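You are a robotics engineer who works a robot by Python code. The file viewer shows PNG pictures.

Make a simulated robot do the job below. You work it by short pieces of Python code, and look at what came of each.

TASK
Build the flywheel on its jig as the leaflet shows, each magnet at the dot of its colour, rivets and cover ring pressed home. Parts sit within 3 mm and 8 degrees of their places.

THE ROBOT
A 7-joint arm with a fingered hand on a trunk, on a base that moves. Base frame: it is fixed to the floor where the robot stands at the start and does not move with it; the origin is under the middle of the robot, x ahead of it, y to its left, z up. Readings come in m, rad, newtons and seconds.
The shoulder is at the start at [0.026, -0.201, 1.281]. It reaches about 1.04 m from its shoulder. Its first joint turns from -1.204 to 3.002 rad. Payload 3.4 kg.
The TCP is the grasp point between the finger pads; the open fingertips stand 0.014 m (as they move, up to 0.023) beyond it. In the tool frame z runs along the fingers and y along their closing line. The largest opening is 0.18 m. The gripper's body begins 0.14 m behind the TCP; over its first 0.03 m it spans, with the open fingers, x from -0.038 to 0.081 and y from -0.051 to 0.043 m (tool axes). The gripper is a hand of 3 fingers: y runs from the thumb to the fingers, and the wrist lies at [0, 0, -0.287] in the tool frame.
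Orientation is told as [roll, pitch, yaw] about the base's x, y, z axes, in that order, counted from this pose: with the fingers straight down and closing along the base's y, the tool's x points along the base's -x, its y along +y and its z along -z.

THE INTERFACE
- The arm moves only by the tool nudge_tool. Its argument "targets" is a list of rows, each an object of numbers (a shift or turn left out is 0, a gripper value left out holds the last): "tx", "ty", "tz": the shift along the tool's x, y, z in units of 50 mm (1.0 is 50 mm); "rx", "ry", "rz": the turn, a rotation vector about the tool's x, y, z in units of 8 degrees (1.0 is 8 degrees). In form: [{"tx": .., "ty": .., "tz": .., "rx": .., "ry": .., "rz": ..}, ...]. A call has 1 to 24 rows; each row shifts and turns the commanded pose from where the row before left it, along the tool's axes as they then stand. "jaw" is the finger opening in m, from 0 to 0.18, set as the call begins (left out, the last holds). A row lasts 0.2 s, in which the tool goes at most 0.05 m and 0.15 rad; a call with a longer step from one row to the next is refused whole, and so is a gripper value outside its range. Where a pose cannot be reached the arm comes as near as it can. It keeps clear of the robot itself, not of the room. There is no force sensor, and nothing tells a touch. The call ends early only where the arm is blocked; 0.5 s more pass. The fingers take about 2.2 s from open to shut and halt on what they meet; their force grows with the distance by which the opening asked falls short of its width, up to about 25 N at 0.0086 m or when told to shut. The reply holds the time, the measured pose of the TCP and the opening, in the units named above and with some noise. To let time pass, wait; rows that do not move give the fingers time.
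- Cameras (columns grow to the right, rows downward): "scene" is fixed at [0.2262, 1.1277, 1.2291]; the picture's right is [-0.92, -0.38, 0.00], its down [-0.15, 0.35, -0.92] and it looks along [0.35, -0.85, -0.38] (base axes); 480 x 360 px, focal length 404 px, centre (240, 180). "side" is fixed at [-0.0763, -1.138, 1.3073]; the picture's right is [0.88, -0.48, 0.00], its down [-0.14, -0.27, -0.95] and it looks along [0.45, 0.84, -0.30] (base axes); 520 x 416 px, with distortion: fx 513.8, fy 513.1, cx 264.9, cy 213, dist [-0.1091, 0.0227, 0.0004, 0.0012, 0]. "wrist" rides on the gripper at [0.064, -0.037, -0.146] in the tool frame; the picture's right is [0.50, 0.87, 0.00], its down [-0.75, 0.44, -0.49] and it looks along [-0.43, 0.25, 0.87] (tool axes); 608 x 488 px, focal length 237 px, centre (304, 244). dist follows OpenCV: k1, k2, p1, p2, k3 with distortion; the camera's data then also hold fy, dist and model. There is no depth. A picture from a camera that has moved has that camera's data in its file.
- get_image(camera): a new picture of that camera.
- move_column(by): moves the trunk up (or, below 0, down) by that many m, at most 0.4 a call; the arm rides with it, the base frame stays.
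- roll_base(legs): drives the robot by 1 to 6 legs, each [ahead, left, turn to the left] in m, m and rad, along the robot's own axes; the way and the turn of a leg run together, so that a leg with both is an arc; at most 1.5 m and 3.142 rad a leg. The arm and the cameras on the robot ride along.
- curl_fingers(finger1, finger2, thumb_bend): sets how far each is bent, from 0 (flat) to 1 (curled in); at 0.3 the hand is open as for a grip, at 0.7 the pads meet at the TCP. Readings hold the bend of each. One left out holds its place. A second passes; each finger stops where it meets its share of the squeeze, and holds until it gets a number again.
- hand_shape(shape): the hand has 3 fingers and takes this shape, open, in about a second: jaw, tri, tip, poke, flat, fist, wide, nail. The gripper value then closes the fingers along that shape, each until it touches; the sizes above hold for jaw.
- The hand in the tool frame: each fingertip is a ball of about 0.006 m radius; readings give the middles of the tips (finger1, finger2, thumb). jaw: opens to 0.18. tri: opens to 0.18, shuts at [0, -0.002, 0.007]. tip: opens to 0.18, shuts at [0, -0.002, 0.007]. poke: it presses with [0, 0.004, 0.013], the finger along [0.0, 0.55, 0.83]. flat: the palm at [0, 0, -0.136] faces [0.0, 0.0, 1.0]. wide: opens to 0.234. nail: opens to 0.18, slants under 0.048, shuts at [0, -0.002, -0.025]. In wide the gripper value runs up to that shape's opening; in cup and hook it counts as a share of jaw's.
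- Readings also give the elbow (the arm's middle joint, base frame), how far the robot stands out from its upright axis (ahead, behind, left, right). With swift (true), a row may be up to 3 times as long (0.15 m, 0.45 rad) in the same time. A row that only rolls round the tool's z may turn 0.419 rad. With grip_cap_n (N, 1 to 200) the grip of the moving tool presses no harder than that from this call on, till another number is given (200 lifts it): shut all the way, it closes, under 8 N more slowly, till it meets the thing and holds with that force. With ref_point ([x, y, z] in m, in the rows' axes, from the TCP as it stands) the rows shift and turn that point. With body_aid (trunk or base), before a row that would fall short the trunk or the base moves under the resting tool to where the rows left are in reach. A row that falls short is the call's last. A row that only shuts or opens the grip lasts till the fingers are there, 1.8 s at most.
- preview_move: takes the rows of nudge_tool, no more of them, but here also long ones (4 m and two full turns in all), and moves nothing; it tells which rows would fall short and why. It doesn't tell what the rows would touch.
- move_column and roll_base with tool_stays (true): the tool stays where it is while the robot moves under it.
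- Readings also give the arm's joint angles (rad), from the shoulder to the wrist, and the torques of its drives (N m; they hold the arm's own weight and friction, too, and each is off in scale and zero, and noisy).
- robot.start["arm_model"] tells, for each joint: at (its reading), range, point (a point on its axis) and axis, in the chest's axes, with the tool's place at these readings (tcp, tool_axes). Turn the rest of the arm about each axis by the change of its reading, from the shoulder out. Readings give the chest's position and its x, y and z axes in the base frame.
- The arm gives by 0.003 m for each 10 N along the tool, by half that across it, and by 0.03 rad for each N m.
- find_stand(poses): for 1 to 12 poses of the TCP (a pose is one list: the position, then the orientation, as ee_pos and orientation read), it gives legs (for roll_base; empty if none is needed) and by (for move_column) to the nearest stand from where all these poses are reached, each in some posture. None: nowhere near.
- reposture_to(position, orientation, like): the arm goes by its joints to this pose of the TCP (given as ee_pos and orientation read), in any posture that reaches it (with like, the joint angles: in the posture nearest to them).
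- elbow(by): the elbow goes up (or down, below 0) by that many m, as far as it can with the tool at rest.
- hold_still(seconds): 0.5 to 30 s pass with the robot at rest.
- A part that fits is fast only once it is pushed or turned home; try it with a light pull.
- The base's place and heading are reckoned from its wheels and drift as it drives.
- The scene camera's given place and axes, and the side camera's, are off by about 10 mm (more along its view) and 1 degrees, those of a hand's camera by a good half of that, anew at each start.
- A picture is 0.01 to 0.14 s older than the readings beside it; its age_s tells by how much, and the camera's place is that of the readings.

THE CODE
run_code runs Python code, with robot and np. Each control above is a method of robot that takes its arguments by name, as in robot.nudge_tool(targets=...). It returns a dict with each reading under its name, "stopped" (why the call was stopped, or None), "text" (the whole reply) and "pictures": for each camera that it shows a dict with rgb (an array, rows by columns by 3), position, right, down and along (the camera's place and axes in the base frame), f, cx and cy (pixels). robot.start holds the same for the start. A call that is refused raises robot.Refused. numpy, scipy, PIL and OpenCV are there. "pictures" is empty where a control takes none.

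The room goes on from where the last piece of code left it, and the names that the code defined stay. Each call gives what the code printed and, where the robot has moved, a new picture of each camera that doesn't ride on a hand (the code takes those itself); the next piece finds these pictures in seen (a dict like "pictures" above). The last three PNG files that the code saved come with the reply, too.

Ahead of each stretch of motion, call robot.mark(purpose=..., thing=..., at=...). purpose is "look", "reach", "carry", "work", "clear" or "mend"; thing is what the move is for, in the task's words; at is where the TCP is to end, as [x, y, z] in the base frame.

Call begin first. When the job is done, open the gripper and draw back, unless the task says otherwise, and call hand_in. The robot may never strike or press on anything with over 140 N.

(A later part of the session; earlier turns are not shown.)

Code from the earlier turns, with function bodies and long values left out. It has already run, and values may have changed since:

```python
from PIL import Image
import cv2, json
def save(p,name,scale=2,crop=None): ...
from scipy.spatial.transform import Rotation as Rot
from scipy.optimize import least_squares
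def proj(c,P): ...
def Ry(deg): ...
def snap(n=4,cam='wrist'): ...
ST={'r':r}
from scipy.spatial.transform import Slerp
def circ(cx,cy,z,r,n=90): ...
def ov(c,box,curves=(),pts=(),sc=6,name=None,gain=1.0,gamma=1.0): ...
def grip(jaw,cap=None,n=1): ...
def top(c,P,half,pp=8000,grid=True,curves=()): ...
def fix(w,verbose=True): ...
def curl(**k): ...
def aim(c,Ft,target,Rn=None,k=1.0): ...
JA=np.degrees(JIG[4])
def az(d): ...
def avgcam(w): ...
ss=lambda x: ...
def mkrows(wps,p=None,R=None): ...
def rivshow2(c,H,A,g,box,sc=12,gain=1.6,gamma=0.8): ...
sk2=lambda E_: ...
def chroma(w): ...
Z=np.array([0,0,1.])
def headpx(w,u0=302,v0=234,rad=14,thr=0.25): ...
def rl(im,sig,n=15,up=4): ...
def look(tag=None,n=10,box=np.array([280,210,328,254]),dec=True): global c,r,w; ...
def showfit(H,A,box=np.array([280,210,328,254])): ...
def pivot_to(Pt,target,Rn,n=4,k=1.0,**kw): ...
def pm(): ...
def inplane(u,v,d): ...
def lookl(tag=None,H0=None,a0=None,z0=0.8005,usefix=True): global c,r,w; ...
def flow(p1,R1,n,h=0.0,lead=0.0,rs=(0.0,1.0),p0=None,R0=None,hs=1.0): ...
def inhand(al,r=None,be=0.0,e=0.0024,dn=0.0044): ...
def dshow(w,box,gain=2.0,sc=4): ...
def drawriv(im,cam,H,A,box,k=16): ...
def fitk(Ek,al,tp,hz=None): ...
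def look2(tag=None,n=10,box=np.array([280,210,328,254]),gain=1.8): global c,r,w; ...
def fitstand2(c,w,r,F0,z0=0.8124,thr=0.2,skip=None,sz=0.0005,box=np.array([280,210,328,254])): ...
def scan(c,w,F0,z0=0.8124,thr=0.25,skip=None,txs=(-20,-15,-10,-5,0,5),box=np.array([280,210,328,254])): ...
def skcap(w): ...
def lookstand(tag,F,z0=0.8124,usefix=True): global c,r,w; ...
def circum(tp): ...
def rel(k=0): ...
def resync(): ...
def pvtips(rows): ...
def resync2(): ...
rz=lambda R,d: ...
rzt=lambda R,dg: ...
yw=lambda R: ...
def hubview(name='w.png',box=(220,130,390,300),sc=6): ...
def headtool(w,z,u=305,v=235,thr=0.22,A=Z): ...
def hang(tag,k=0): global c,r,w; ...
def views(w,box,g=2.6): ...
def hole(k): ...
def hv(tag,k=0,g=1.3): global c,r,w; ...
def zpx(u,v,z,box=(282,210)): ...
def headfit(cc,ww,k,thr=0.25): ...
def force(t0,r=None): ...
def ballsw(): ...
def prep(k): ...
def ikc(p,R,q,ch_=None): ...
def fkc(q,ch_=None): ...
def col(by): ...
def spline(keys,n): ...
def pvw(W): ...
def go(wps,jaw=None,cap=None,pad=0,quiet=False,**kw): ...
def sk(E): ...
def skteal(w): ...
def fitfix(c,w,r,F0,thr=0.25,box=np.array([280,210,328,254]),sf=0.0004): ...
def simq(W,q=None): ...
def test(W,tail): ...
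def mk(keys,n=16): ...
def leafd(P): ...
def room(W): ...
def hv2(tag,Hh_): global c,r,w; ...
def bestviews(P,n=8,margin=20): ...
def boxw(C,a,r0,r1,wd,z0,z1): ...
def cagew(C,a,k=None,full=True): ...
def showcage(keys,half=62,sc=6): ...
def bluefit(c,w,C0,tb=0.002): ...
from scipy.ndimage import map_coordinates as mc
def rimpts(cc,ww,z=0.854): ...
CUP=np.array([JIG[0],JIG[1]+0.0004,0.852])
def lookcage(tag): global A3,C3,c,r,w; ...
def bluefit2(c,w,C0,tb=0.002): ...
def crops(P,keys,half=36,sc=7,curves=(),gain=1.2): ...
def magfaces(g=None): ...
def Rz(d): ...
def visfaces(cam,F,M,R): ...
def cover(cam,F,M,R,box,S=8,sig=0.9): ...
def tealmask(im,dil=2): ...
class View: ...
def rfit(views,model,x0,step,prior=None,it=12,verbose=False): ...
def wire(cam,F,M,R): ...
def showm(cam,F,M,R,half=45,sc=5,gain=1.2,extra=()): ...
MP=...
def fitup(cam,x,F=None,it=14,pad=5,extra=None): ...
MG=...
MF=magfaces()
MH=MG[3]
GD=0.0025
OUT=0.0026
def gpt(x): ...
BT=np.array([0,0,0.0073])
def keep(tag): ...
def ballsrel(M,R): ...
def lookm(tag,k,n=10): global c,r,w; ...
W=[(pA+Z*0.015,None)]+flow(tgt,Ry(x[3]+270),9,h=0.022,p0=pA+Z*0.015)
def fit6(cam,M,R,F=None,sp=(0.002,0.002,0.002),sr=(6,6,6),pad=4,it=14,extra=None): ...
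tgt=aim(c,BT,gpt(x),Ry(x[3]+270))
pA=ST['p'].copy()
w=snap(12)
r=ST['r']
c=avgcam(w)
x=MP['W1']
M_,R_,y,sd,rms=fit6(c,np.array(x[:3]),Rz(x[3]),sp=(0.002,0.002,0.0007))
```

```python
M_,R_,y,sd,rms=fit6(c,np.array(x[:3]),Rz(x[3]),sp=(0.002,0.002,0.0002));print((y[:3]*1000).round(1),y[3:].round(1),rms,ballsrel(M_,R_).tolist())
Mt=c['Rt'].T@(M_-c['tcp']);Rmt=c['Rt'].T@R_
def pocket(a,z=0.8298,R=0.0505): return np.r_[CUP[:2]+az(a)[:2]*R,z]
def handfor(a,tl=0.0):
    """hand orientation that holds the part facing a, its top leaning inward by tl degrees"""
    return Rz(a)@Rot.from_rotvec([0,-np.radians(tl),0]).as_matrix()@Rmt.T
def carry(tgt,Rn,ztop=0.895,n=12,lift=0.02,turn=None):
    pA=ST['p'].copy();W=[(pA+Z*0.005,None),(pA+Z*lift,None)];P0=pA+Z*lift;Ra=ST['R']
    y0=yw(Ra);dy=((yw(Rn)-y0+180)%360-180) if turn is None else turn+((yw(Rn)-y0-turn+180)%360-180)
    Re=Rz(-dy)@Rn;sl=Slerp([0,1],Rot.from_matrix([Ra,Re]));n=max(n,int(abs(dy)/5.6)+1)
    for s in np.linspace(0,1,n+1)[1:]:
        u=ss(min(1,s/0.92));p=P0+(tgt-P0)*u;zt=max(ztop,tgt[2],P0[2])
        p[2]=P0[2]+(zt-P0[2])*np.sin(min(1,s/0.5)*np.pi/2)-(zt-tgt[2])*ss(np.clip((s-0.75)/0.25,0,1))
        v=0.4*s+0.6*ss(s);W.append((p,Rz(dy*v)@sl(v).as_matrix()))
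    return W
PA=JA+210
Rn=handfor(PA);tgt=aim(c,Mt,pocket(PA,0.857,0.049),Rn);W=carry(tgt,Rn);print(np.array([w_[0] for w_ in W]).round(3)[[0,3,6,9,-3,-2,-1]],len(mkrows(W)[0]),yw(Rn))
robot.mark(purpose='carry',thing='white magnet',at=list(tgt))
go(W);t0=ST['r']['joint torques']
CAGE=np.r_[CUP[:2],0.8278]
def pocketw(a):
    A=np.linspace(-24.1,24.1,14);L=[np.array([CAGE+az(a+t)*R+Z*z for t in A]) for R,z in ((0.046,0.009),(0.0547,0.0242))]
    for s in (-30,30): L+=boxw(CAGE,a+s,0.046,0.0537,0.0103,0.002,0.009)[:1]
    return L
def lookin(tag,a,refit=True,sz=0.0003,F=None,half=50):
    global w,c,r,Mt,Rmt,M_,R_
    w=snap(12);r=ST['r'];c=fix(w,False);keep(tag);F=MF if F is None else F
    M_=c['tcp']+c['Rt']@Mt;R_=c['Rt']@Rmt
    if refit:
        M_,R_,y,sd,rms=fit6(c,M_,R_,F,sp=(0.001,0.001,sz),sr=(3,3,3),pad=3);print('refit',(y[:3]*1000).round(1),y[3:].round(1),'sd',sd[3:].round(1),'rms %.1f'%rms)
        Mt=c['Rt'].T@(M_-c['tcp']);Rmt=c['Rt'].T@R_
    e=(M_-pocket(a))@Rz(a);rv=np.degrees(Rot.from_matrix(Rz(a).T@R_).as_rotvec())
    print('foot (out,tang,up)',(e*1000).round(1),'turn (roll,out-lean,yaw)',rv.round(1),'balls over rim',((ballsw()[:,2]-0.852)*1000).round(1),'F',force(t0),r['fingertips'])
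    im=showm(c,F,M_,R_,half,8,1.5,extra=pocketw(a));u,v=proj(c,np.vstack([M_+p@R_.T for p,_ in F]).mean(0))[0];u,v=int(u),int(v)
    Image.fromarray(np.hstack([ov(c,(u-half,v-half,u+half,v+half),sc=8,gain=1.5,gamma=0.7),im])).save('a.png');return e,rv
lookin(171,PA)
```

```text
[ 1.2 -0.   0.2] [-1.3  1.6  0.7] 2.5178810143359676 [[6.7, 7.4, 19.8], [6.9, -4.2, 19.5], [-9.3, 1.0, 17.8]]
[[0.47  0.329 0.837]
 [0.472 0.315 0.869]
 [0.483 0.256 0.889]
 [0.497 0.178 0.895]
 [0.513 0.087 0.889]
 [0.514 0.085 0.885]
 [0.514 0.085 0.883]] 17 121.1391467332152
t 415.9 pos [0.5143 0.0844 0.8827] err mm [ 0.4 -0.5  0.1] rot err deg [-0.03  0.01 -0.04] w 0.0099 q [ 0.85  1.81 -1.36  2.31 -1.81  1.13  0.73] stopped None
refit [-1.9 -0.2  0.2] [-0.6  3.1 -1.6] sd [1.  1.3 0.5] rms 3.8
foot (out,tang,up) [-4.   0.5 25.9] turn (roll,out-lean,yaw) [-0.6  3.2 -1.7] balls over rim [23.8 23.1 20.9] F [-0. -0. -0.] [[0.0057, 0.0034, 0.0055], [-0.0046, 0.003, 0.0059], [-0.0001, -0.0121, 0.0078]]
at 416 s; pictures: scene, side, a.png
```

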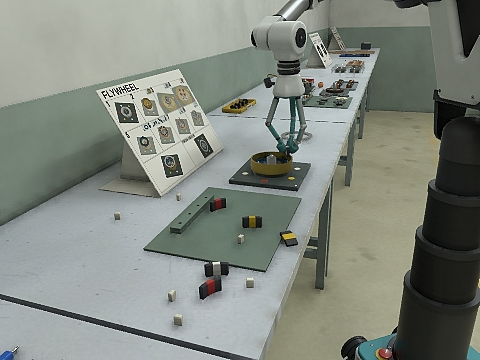

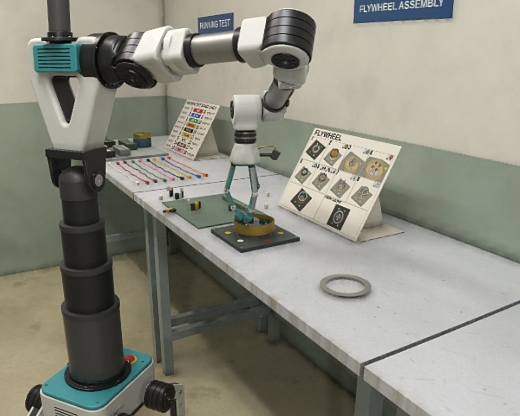

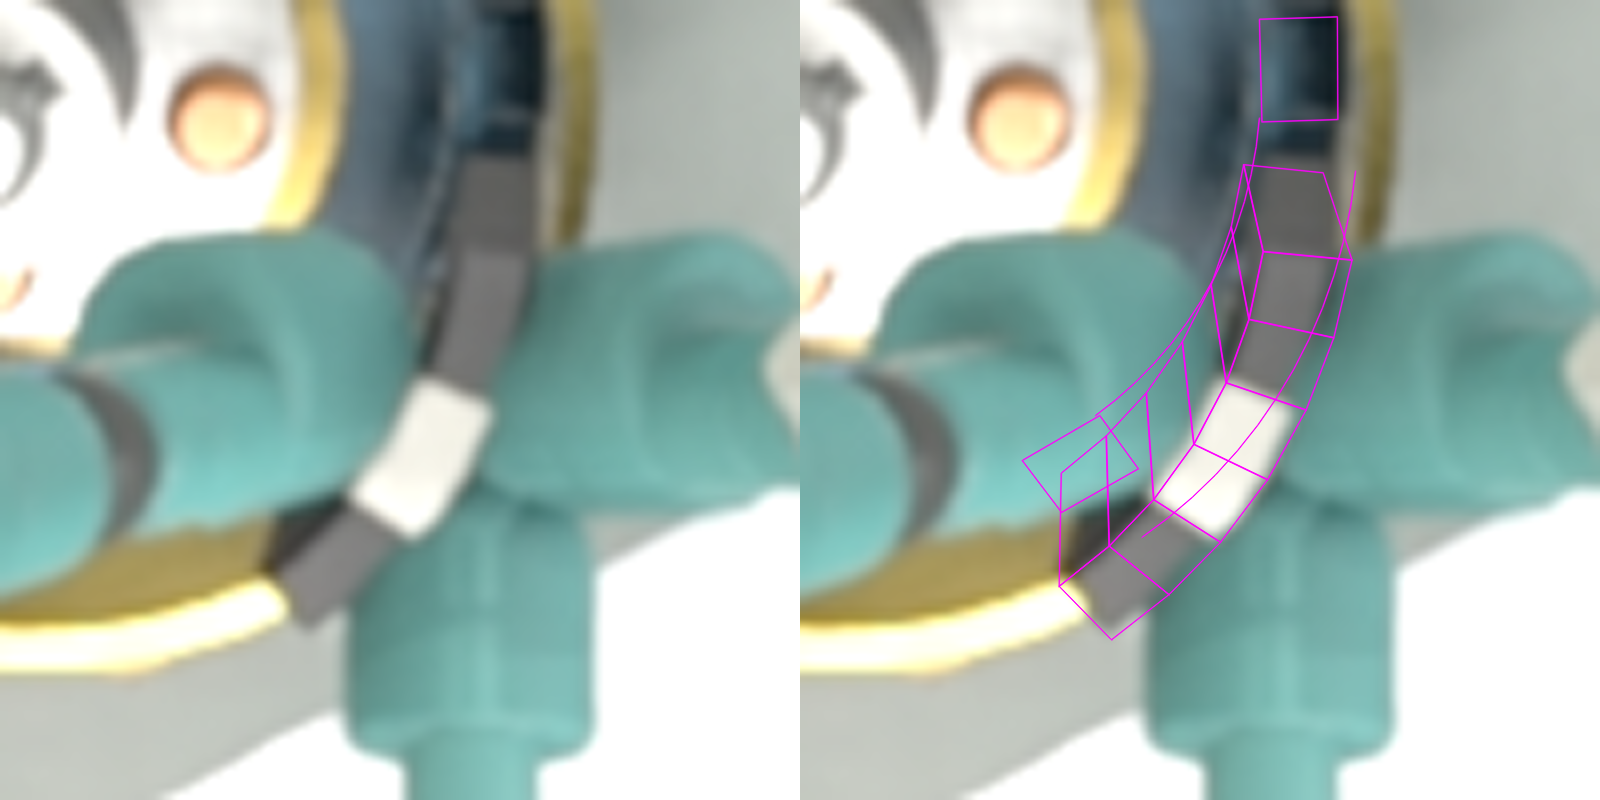

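```python
def zbuf(cam,F,M,R,P,tol=0.0004):
    """which of the points P are not hidden by the part itself"""
    o=cam['position'];vis=np.ones(len(P),bool)
    for _,Q,k in visfaces(cam,F,M,R):
        n=np.cross(Q[1]-Q[0],Q[2]-Q[1]);n/=np.linalg.norm(n);D=P-o;t=((Q[0]-o)@n)/(D@n);Hh_=o+D*t[:,None];ins=np.ones(len(P),bool)
        for i in range(len(Q)): ins&=(np.cross(Q[(i+1)%len(Q)]-Q[i],Hh_-Q[i])@n)>0
        vis&=~(ins&((1-t)*np.linalg.norm(D,axis=1)>tol))
    return vis
def modeledges(F,smooth=lambda k1,k2:False):
    D={}
    for fi,(p,k) in enumerate(F):
        for i in range(len(p)):
            a,b=p[i],p[(i+1)%len(p)];key=tuple(sorted([tuple(a.round(6)),tuple(b.round(6))]));D.setdefault(key,[]).append(fi)
    return [(np.array(k[0]),np.array(k[1]),fs) for k,fs in D.items()]
def magsame(k1,k2):
    if k1==k2: return True
    return min(k1,k2)>=6 and max(k1,k2)<18 and (k1-6)//2==(k2-6)//2
def efit(cam,M,R,F=None,same=magsame,sp=(0.001,0.001,0.0003),sr=(3,3,3),rng=(2.5,1.8,1.2),mask=None,gmin=2.0,step=1.0,hide=None):
    F=MF if F is None else F;EG=modeledges(F);piv=np.vstack([p for p,_ in F]).mean(0);im=np.sqrt(np.asarray(cam['rgb'],np.float32)+4)*14;tm=tealmask(cam['rgb'],1)
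    if mask is not None: tm=tm|mask
    def pose(y):
        Rn=R@Rot.from_rotvec(np.radians(y[3:])).as_matrix();return M+R@(piv+y[:3])-Rn@piv,Rn
    y=np.zeros(6)
    for rg in rng:
        M1,R1=pose(y);fv=[]
        for p,k in F:
            Q=M1+p@R1.T;n=np.cross(Q[1]-Q[0],Q[2]-Q[1]);d=cam['position']-Q.mean(0);fv.append(n@d/np.linalg.norm(n)/np.linalg.norm(d))
        OB=[]
        for a,b,fs in EG:
            v=[fv[i]>0 for i in fs]
            if not any(v): continue
            if all(v) and len(fs)==2 and same(F[fs[0]][1],F[fs[1]][1]): continue
            uv=proj(cam,np.array([M1+R1@a,M1+R1@b]));L=np.linalg.norm(uv[1]-uv[0])
            if L<3: continue
            t=(uv[1]-uv[0])/L;nn=np.array([-t[1],t[0]]);ns=max(1,int(round(L/6)))
            for j in range(ns):
                s_=np.linspace(max(j/ns,1.0/L),min((j+1)/ns,1-1.0/L),6);Pl=a+(b-a)*s_[:,None];Pw=M1+Pl@R1.T;U=proj(cam,Pw);ok=zbuf(cam,F,M1,R1,Pw)
                if hide is not None: ok&=~hide(Pw)
                for o in (-1.5,0,1.5):
                    q=(U+nn*o).astype(int);ok&=~tm[np.clip(q[:,1],0,tm.shape[0]-1),np.clip(q[:,0],0,tm.shape[1]-1)]
                if ok.sum()<2: continue
                o=np.arange(-rg-0.5,rg+0.51,0.1);Gd=U[ok][:,None]+o[None,:,None]*nn
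                pr=np.array([mc(im[...,ch],[Gd[...,1]-0.5,Gd[...,0]-0.5],order=3,prefilter=False,mode='nearest').mean(0) for ch in range(3)]);g=np.sqrt((np.gradient(pr,0.1,axis=1)**2).mean(0))
                pk=[i for i in range(3,len(o)-3) if g[i]>=g[i-1] and g[i]>g[i+1] and g[i]>gmin]
                if not pk: continue
                i=max(pk,key=lambda i:min(g[i],12)*np.exp(-(o[i]/rg)**2));OB.append((Pl[ok].mean(0),U[ok].mean(0)+nn*o[i],nn,min(1,g[i]/8)*np.sqrt(ok.mean())))
        Pl=np.array([o[0] for o in OB]);Uo=np.array([o[1] for o in OB]);N=np.array([o[2] for o in OB]);Wt=np.array([o[3] for o in OB])
        def f(y):
            M2,R2=pose(y);e=((proj(cam,M2+Pl@R2.T)-Uo)*N).sum(1)*Wt/0.3;return np.r_[np.sign(e)*np.sqrt(2*1.5**2*np.log1p((e/1.5)**2/2)),y/np.r_[sp,sr]]
        s=least_squares(f,y,x_scale=[0.001]*3+[2]*3);y=s.x
    sd=np.sqrt(np.diag(np.linalg.inv(s.jac.T@s.jac)));efit.pts=Uo
    return pose(y)+(y,sd,0.3*np.sqrt(np.mean(s.fun[:len(OB)]**2)),len(OB))
def showe(cam,F,M,R,half=45,sc=9,gain=1.5,extra=()):
    u,v=proj(cam,np.vstack([M+p@R.T for p,_ in F]).mean(0))[0];u,v=int(u),int(v);box=(u-half,v-half,u+half,v+half)
    im=ov(cam,box,wire(cam,F,M,R),sc=sc,gain=gain,gamma=0.7)
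    for C in extra: cv2.polylines(im,[((proj(cam,C)-box[:2])*sc*16).astype(np.int32)],False,(255,128,0),1,cv2.LINE_AA,4)
    for q in (efit.pts-box[:2])*sc: cv2.circle(im,(int(q[0]),int(q[1])),3,(0,255,0),-1)
    return np.hstack([ov(cam,box,sc=sc,gain=gain,gamma=0.7),im])
x=MP['W1']
for cc in (c169,c170):
    M0,R0_,y,sd,rms,n=efit(cc,np.array(x[:3]),Rz(x[3]),sp=(0.002,0.002,0.0002));print((y[:3]*1000).round(1),y[3:].round(1),sd[3:].round(1),rms,n)
Image.fromarray(showe(c170,MF,M0,R0_)).save('b.png')
Mt0=c170['Rt'].T@(M0-c170['tcp']);Rmt0=c170['Rt'].T@R0_
Mg=c['tcp']+c['Rt']@Mt0;Rg=c['Rt']@Rmt0;Mg=Mg-Rg[:,0]*0.0015
for sz in (0.0003,0.002):
    M_,R_,y,sd,rms,n=efit(c,Mg,Rg,sp=(0.001,0.001,sz));print((y[:3]*1000).round(1),y[3:].round(1),sd[3:].round(1),rms,n)
    print(((M_-pocket(PA))@Rz(PA)*1000).round(1),np.degrees(Rot.from_matrix(Rz(PA).T@R_).as_rotvec()).round(1),ballsrel(M_,R_).tolist())
Image.fromarray(showe(c,MF,M_,R_,extra=pocketw(PA))).save('a.png')
```

```text
[-0.2  0.4  0.1] [1.1 2.6 0.1] [0.5 0.5 0.3] 0.36131563952729273 39
[1.2 0.3 0.1] [ 0.6 -1.4  1.9] [0.6 0.8 0.5] 0.40591983515664787 20
[-0.3  0.   0.2] [ 0.3  3.5 -0.7] [0.8 0.9 0.4] 0.3310451338454615 20
[-3.4  1.6 25.8] [2.2 0.6 0.3] [[6.8, 6.8, 20.1], [6.2, -3.5, 19.8], [-8.7, 1.4, 17.2]]
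[-0.5  1.   1.9] [ 1.   3.2 -0.4] [0.8 0.8 0.4] 0.2935545721261596 21
[-3.7  2.6 27.6] [2.9 0.3 0.7] [[7.3, 5.9, 18.2], [6.6, -4.3, 18.0], [-8.3, 0.6, 15.5]]
at 416 s; pictures: b.png, a.png
```

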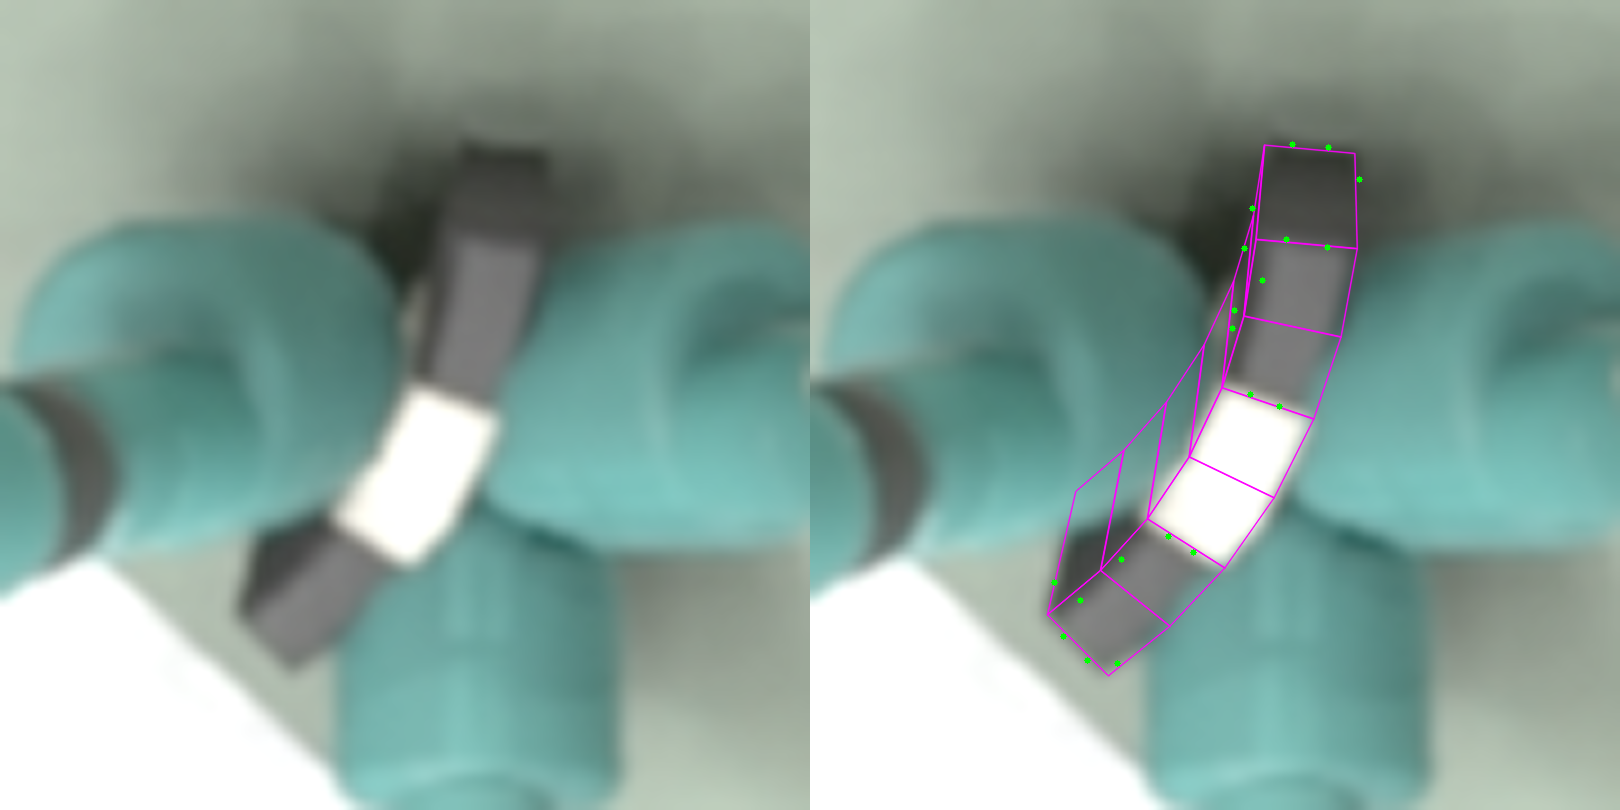

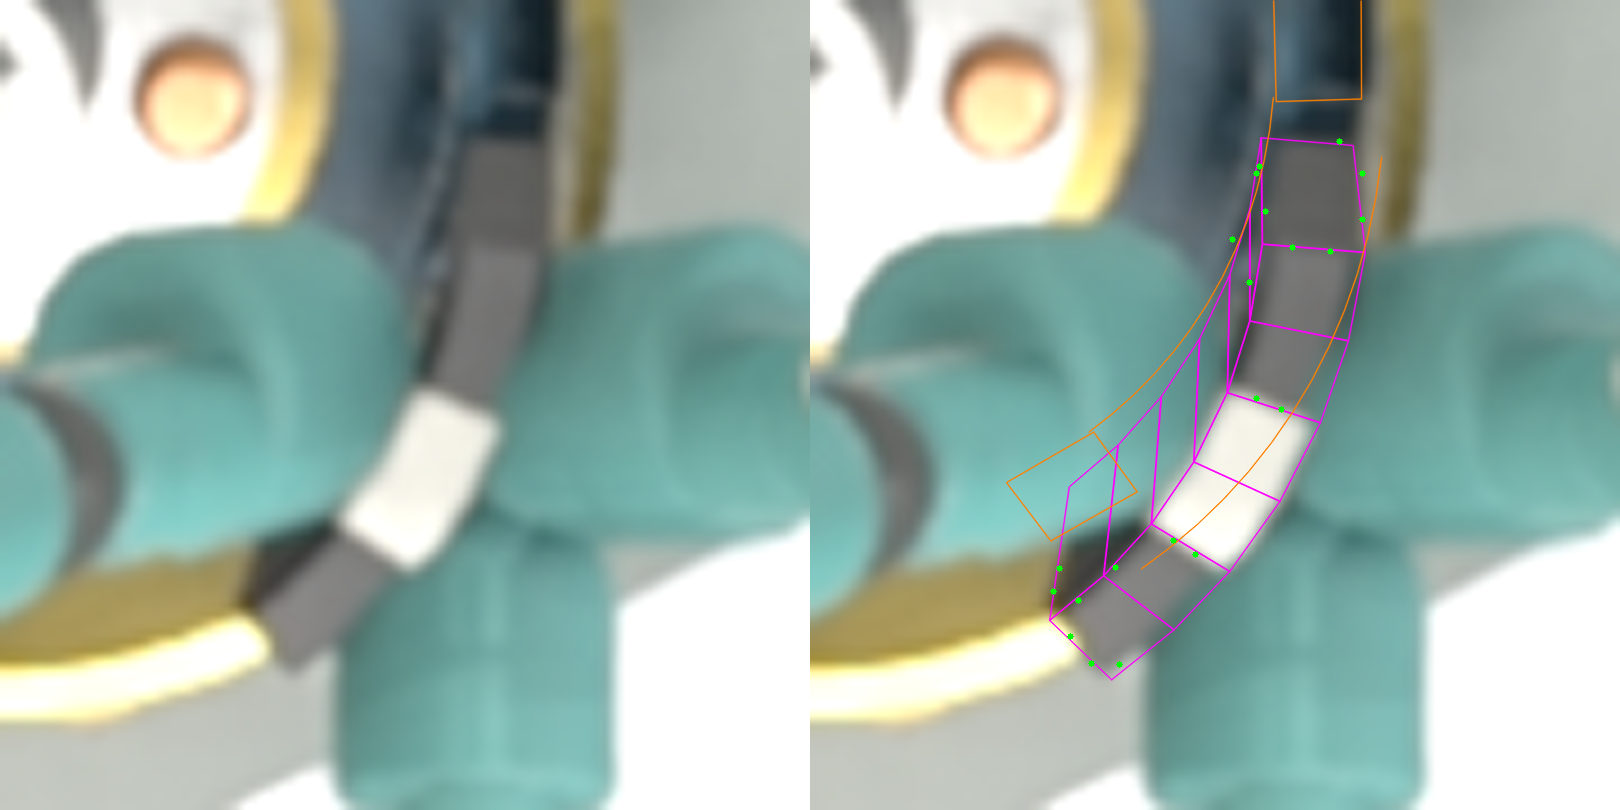

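```python
def lookin(tag,a,refit=True,sz=0.0003,F=None,half=45,same=magsame,tgtf=None,extra=None,sr=(2.5,2.5,2.5),sp=0.001):
    global w,c,r,Mt,Rmt,M_,R_
    w=snap(12);r=ST['r'];c=fix(w,False);keep(tag);F=MF if F is None else F
    M_=c['tcp']+c['Rt']@Mt;R_=c['Rt']@Rmt
    if refit:
        M_,R_,y,sd,rms,n=efit(c,M_,R_,F,same,sp=(sp,sp,sz),sr=sr);print('refit',(y[:3]*1000).round(1),y[3:].round(1),'sd',sd[3:].round(1),'rms %.2f'%rms,n)
        Mt=c['Rt'].T@(M_-c['tcp']);Rmt=c['Rt'].T@R_
    e=(M_-(pocket(a) if tgtf is None else tgtf))@Rz(a);rv=np.degrees(Rot.from_matrix(Rz(a).T@R_).as_rotvec())
    print('foot (out,tang,up)',(e*1000).round(1),'turn (roll,out-lean,yaw)',rv.round(1),'balls over rim',((ballsw()[:,2]-0.852)*1000).round(1),'F(o,t,z)',(force(t0)@Rz(a)).round(1),r['fingertips'])
    Image.fromarray(showe(c,F,M_,R_,half,extra=pocketw(a) if extra is None else extra)).save('a.png');return e,rv
M_,R_,y,sd,rms,n=efit(c,Mg,Rg);Mt=c['Rt'].T@(M_-c['tcp']);Rmt=c['Rt'].T@R_
Rn=handfor(PA,3.0);Rn=Rn@(c['Rt'].T@ST['R'])
pA=ST['p'].copy();t1=aim(c,Mt,pocket(PA,0.8535,0.0493),Rn);t2=aim(c,Mt,pocket(PA,0.846,0.0496),Rn);t3=aim(c,Mt,pocket(PA,0.8400,0.0503),Rn)
robot.mark(purpose='carry',thing='white magnet',at=list(t3))
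go([(t1,Rn),(t2,None),(t3,None)])
lookin(172,PA)
```

```text
t 417.0 pos [0.512  0.0847 0.8668] err mm [-0.2  0.1 -0.4] rot err deg [-0.04  0.01  0.06] w 0.0099 q [ 0.83  1.77 -1.38  2.24 -1.75  1.12  0.67] stopped None
refit [-0.4 -0.2  0.1] [-1.2  4.  -1.6] sd [0.8 0.7 0.4] rms 0.33 22
foot (out,tang,up) [-1.4 -1.4  9.7] turn (roll,out-lean,yaw) [-1.2  0.8 -1.4] balls over rim [7.9 7.6 4.3] F(o,t,z) [ 0.4 -0.1 -0.6] [[0.0057, 0.0034, 0.0055], [-0.0046, 0.003, 0.0059], [-0.0001, -0.0121, 0.0078]]
at 417 s; pictures: scene, side, a.png
```

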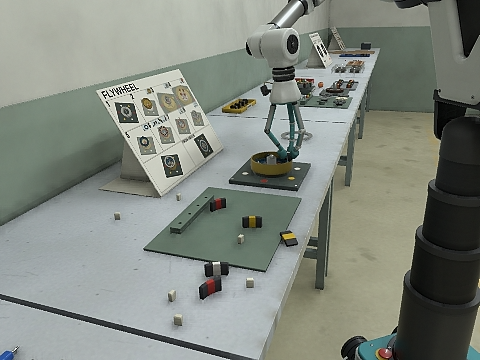

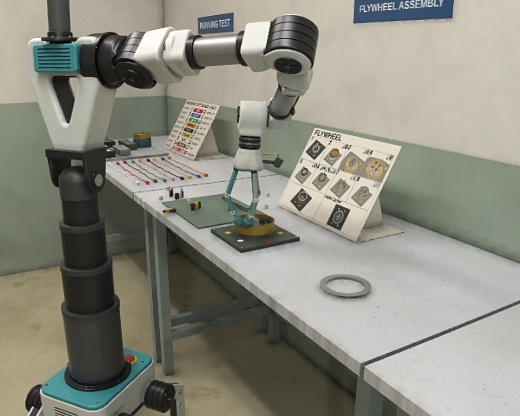

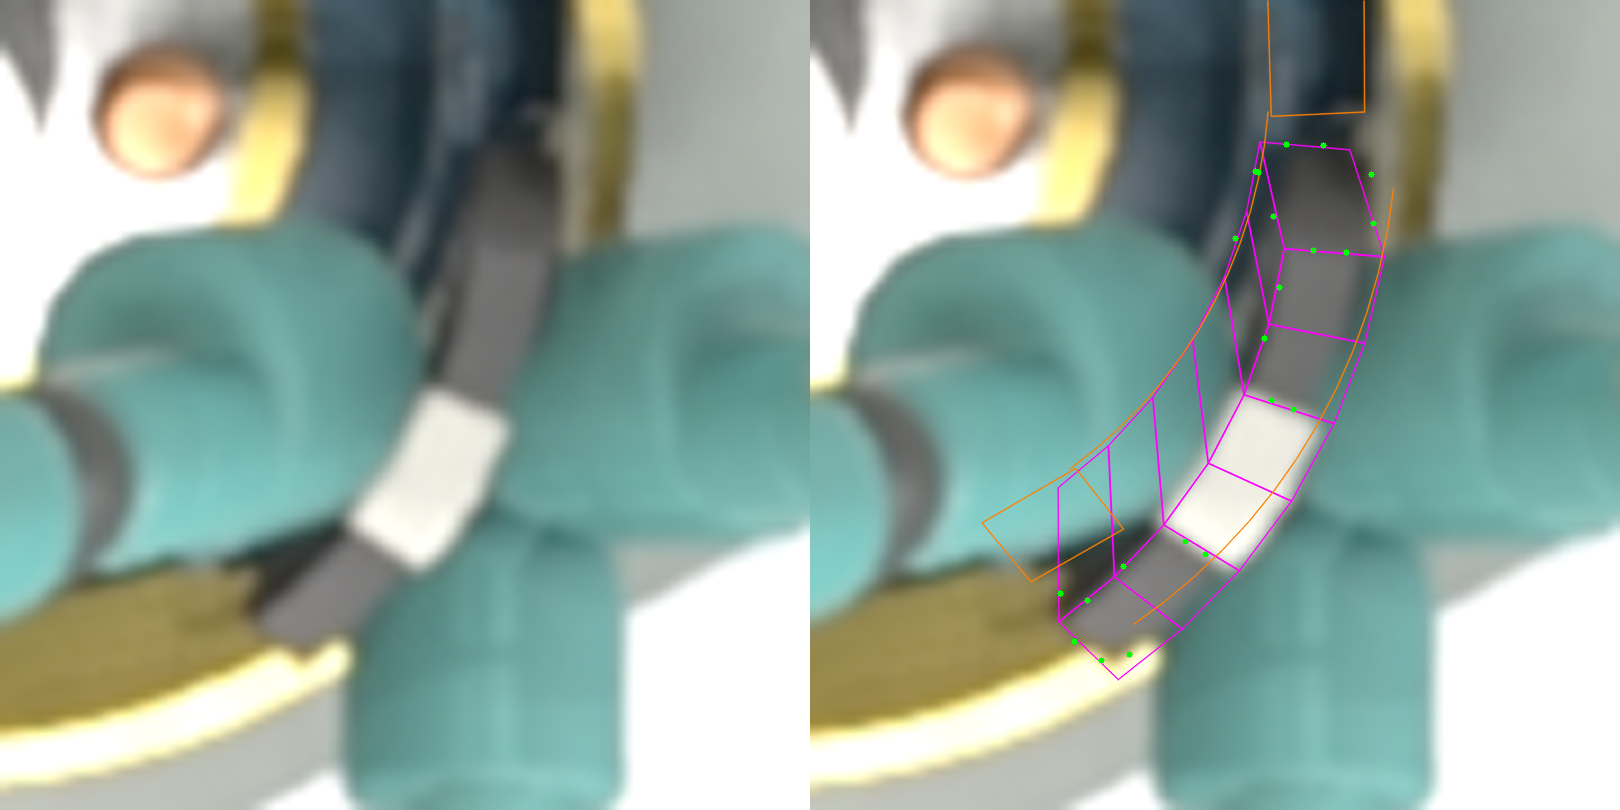

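```python
def zoom(cam,box,sc=14,gain=2.2,gamma=0.7,curves=(),c2=()):
    im=ov(cam,box,curves,sc=sc,gain=gain,gamma=gamma)
    for C in c2: cv2.polylines(im,[((proj(cam,C)-box[:2])*sc*16).astype(np.int32)],False,(255,128,0),1,cv2.LINE_AA,4)
    return im
box=(294,182,330,226)
M_,R_,y,sd,rms,n=efit(c171,Mg,Rg);Mt=c171['Rt'].T@(M_-c171['tcp']);Rmt=c171['Rt'].T@R_
rows=[]
for wf in (0,1):
    rows.append(np.hstack([zoom(cc,box,curves=wire(cc,MF,cc['tcp']+cc['Rt']@Mt,cc['Rt']@Rmt) if wf else (),c2=pocketw(PA) if wf and cc is not c170 else ()) for cc in (c170,c171,c172)]))
Image.fromarray(np.vstack(rows)).save('a.png')
M_=c['tcp']+c['Rt']@Mt;R_=c['Rt']@Rmt;print(((M_-pocket(PA))@Rz(PA)*1000).round(1),np.degrees(Rot.from_matrix(Rz(PA).T@R_).as_rotvec()).round(1))
```

```text
[-0.3 -1.   9.7] [ 0.  -3.1  0.2]
at 417 s; pictures: a.png
```

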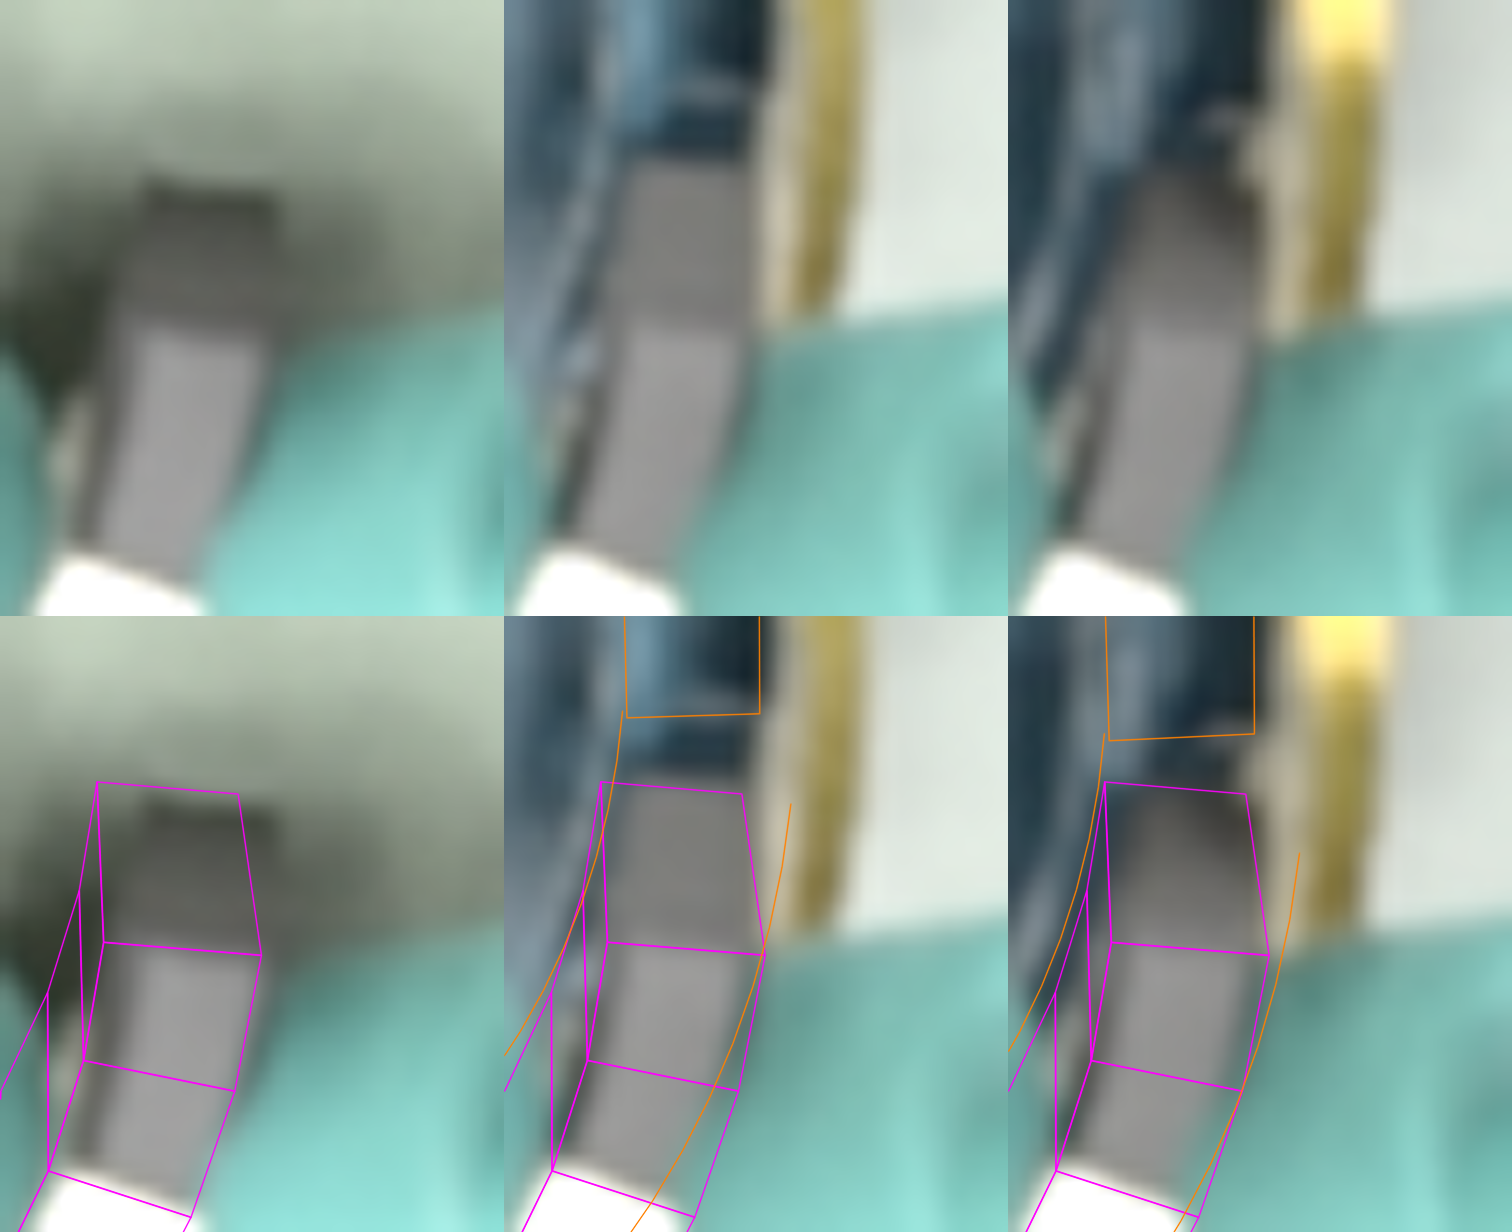

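```python
go([(ST['p']+az(PA)*0.0004+az(PA+90)*0.0002-Z*0.0023,None)])
lookin(173,PA,refit=False)
A_=zoom(c,box,c2=pocketw(PA))
robot.mark(purpose='clear',thing='white magnet',at=list(ST['p']))
grip(0.022,8)
w=snap(12);r=ST['r'];c=fix(w,False);keep(174)
Image.fromarray(np.hstack([A_,zoom(c,box,c2=pocketw(PA))])).save('b.png')
bx=(264,170,350,260);Image.fromarray(np.hstack([zoom(c,bx,9,1.5),zoom(c,bx,9,1.5,curves=wire(c,MF,pocket(PA),Rz(PA)))])).save('a.png')
```

```text
t 417.5 pos [0.5124 0.0835 0.8657] err mm [ 0.4 -0.7  0.8] rot err deg [ 0.02 -0.08  0.06] w 0.01 q [ 0.82  1.77 -1.38  2.24 -1.75  1.12  0.67] stopped None
foot (out,tang,up) [-0.5 -0.8  8.8] turn (roll,out-lean,yaw) [ 0.1 -3.   0.2] balls over rim [7.  6.7 3.3] F(o,t,z) [ 0.4 -0.  -0.3] [[0.0057, 0.0034, 0.0055], [-0.0046, 0.003, 0.0059], [-0.0001, -0.0121, 0.0078]]
t 419.1 pos [0.5128 0.0849 0.8646] err mm [ 0.8  0.7 -0.3] rot err deg [ 0.02 -0.08  0.06] w 0.0224 q [ 0.82  1.77 -1.38  2.24 -1.75  1.12  0.67] stopped None
tips [[0.015, 0.0097, 0.0071], [-0.015, 0.0091, 0.0078], [0.0005, -0.017, 0.0063]] [0.65, 0.65, 0.65]
at 419 s; pictures: scene, side, b.png, a.png
```

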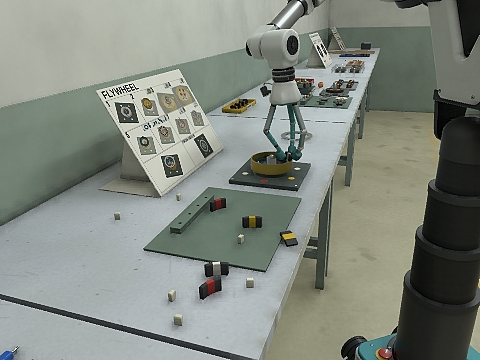

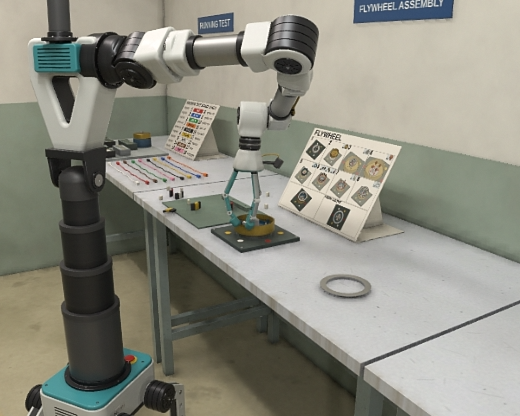

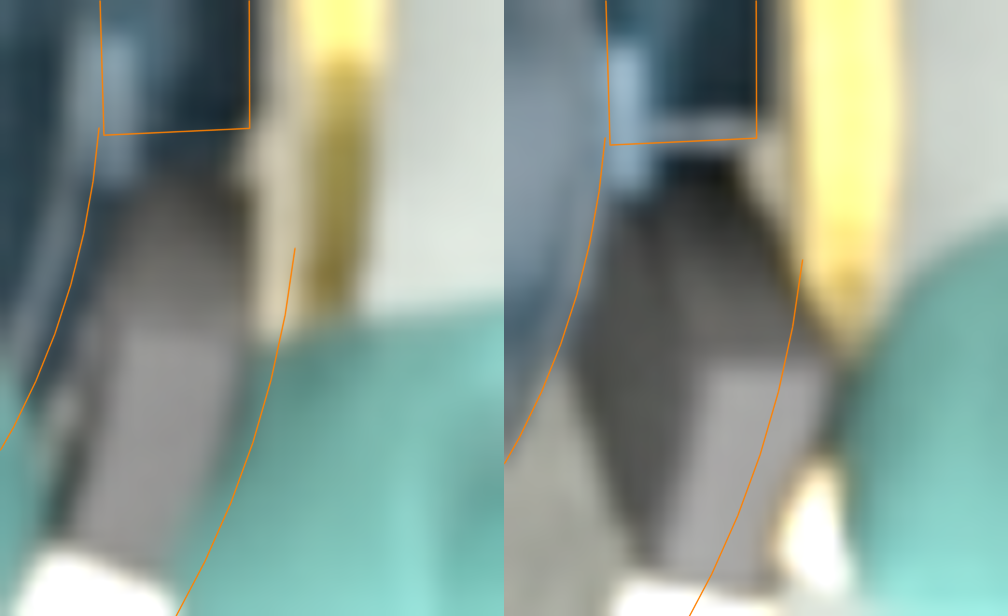

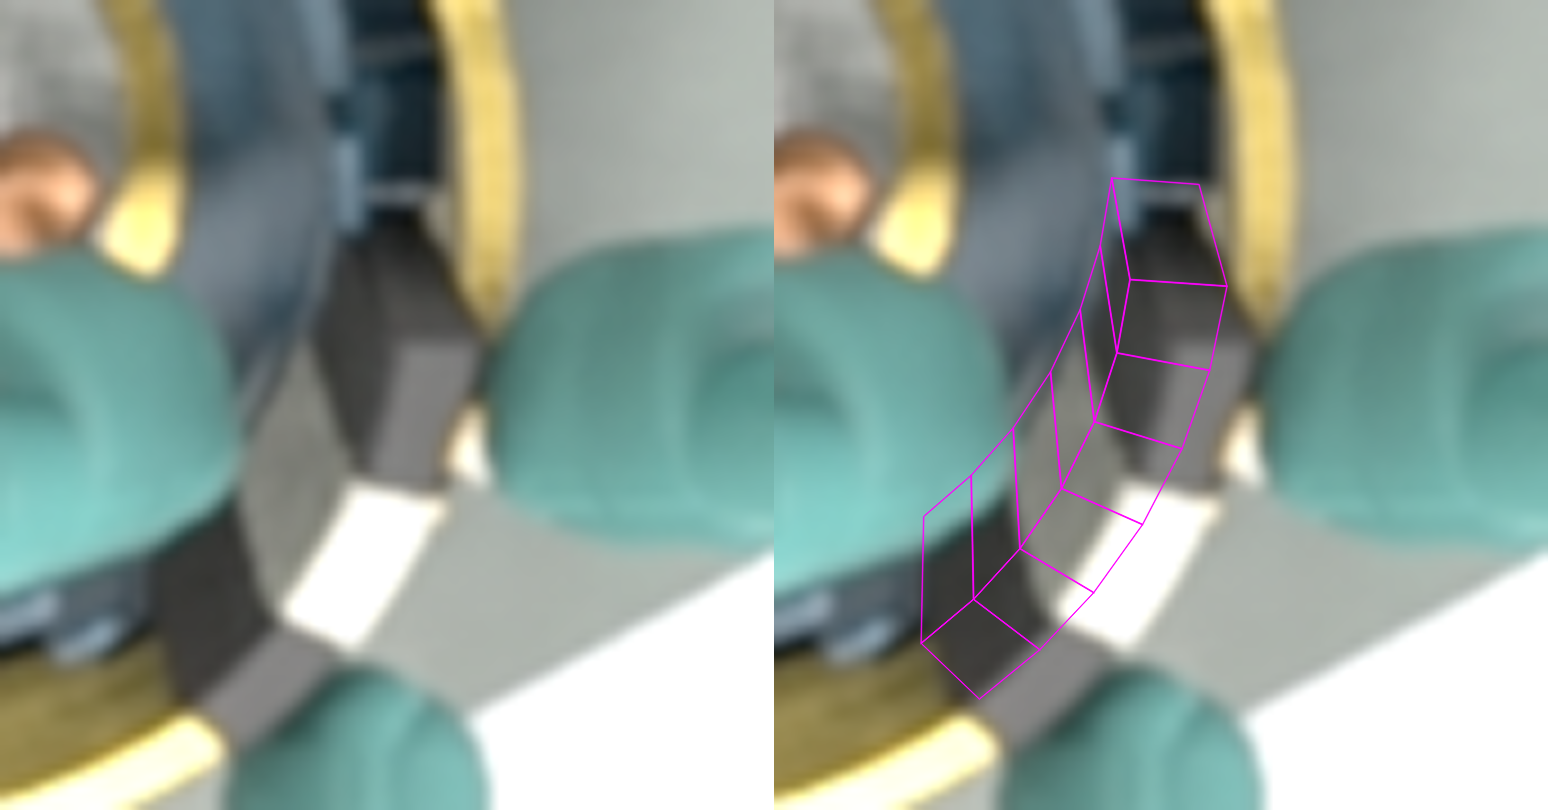

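```python
Rg=Rz(PA)@Rot.from_rotvec(np.radians([0,9,0])).as_matrix();Mg=pocket(PA,0.8365,0.0487)
for sz in (0.0004,0.002):
    M_,R_,y,sd,rms,n=efit(c,Mg,Rg,sp=(0.002,0.002,sz),sr=(5,5,4),rng=(4,3,2,1.2));print((y[:3]*1000).round(1),y[3:].round(1),sd[3:].round(1),rms,n)
    print(((M_-pocket(PA))@Rz(PA)*1000).round(1),np.degrees(Rot.from_matrix(Rz(PA).T@R_).as_rotvec()).round(1),ballsrel(M_,R_).tolist())
Image.fromarray(showe(c,MF,M_,R_,extra=pocketw(PA))).save('a.png')
Image.fromarray(top(c,np.r_[CUP[:2],0.8368],0.062,9000,curves=[circ(*CUP[:2],0,R) for R in (0.044,0.046)])).save('b.png')
```

```text
[ 1.2 -0.4  0.3] [ 0.1  0.7 -0.1] [0.6 0.6 0.4] 0.3916496325586473 37
[-0.7 -0.4  6.8] [ 0.1  9.7 -0.1] [[9.0, 15.6, 21.9], [7.9, -14.3, 21.4], [-17.3, 1.7, 15.9]]
[0.6 0.2 1.5] [0.5 0.8 0.5] [0.5 0.6 0.4] 0.38131790184373265 37
[-1.2  0.3  8.1] [0.5 9.8 0.4] [[9.8, 15.0, 20.7], [8.3, -15.0, 20.3], [-16.7, 1.3, 14.7]]
at 419 s; pictures: a.png, b.png
```

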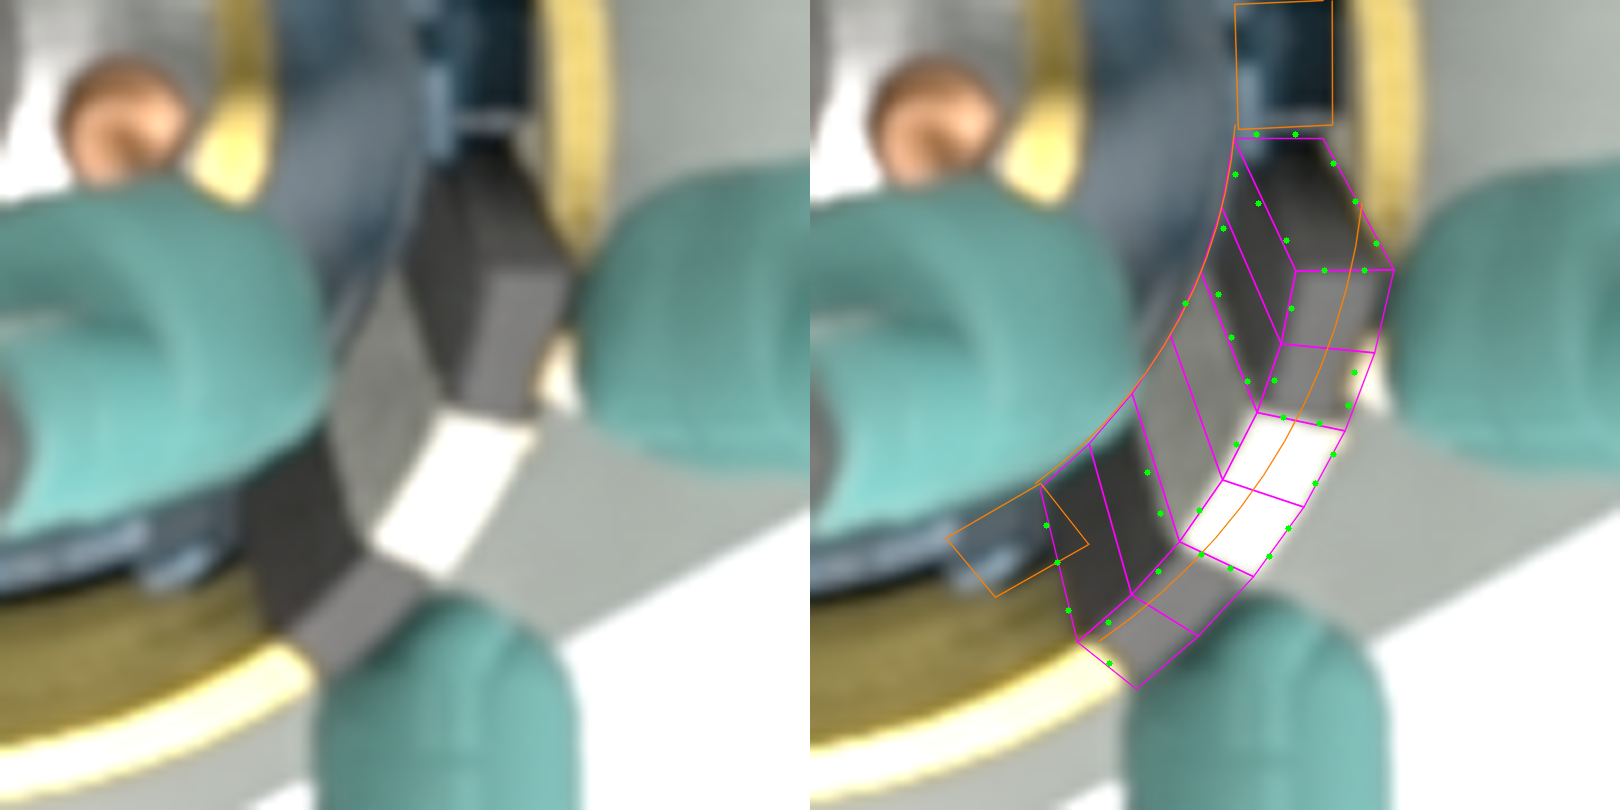

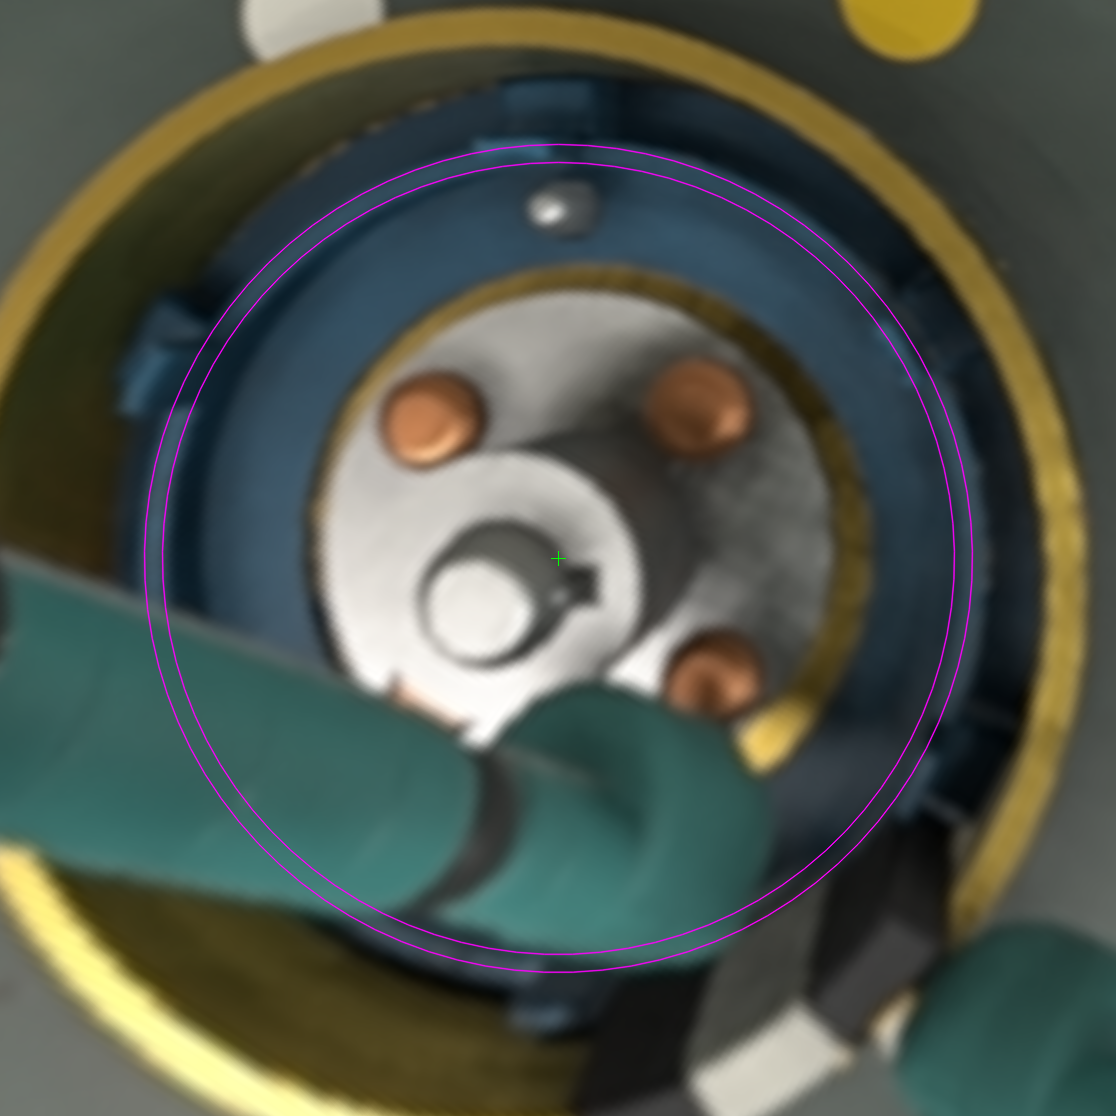

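```python
pA=ST['p'].copy()
robot.mark(purpose='mend',thing='white magnet',at=list(pA-Z*0.007))
go([(pA,None),(pA-Z*0.001,None),(pA-Z*0.007-az(PA+90)*0.001,None)],jaw=0.04,cap=4)
w=snap(4);r=ST['r'];c=fix(w,False);TT=ballsw();print('R',np.linalg.norm(TT[:,:2]-CUP[:2],axis=1)*1000,TT[:,2])
curl(thumb_bend=0.70)
w=snap(12);r=ST['r'];c=fix(w,False);keep(175);TT=ballsw();print('R',np.linalg.norm(TT[:,:2]-CUP[:2],axis=1)*1000,TT[:,2],force(t0))
bx=(264,170,350,260);Image.fromarray(np.hstack([zoom(c,bx,9,1.5),zoom(c,bx,9,1.5,curves=wire(c,MF,pocket(PA),Rz(PA)))])).save('a.png')
```

```text
t 420.6 pos [0.5108 0.0861 0.8569] err mm [-0.6  1.1 -1. ] rot err deg [ 0.02 -0.08  0.06] w 0.0394 q [ 0.82  1.76 -1.38  2.23 -1.77  1.1   0.68] stopped None
R [69.9664 69.2427 26.8422] [0.851 0.851 0.847]
t 421.9 pos [0.5108 0.086  0.8569] err mm [-0.6  1.  -1. ] rot err deg [ 0.02 -0.08  0.06] w 0.0217 q [ 0.82  1.76 -1.38  2.23 -1.77  1.1   0.68] stopped None
tips [[0.0225, 0.0135, 0.0067], [-0.023, 0.0128, 0.0072], [0.0002, -0.0163, 0.0091]] [0.61, 0.61, 0.67]
R [70.005  69.2733 36.6972] [0.8508 0.8508 0.8459] [-0.3  0.1 -2.2]
at 422 s; pictures: scene, side, a.png
```

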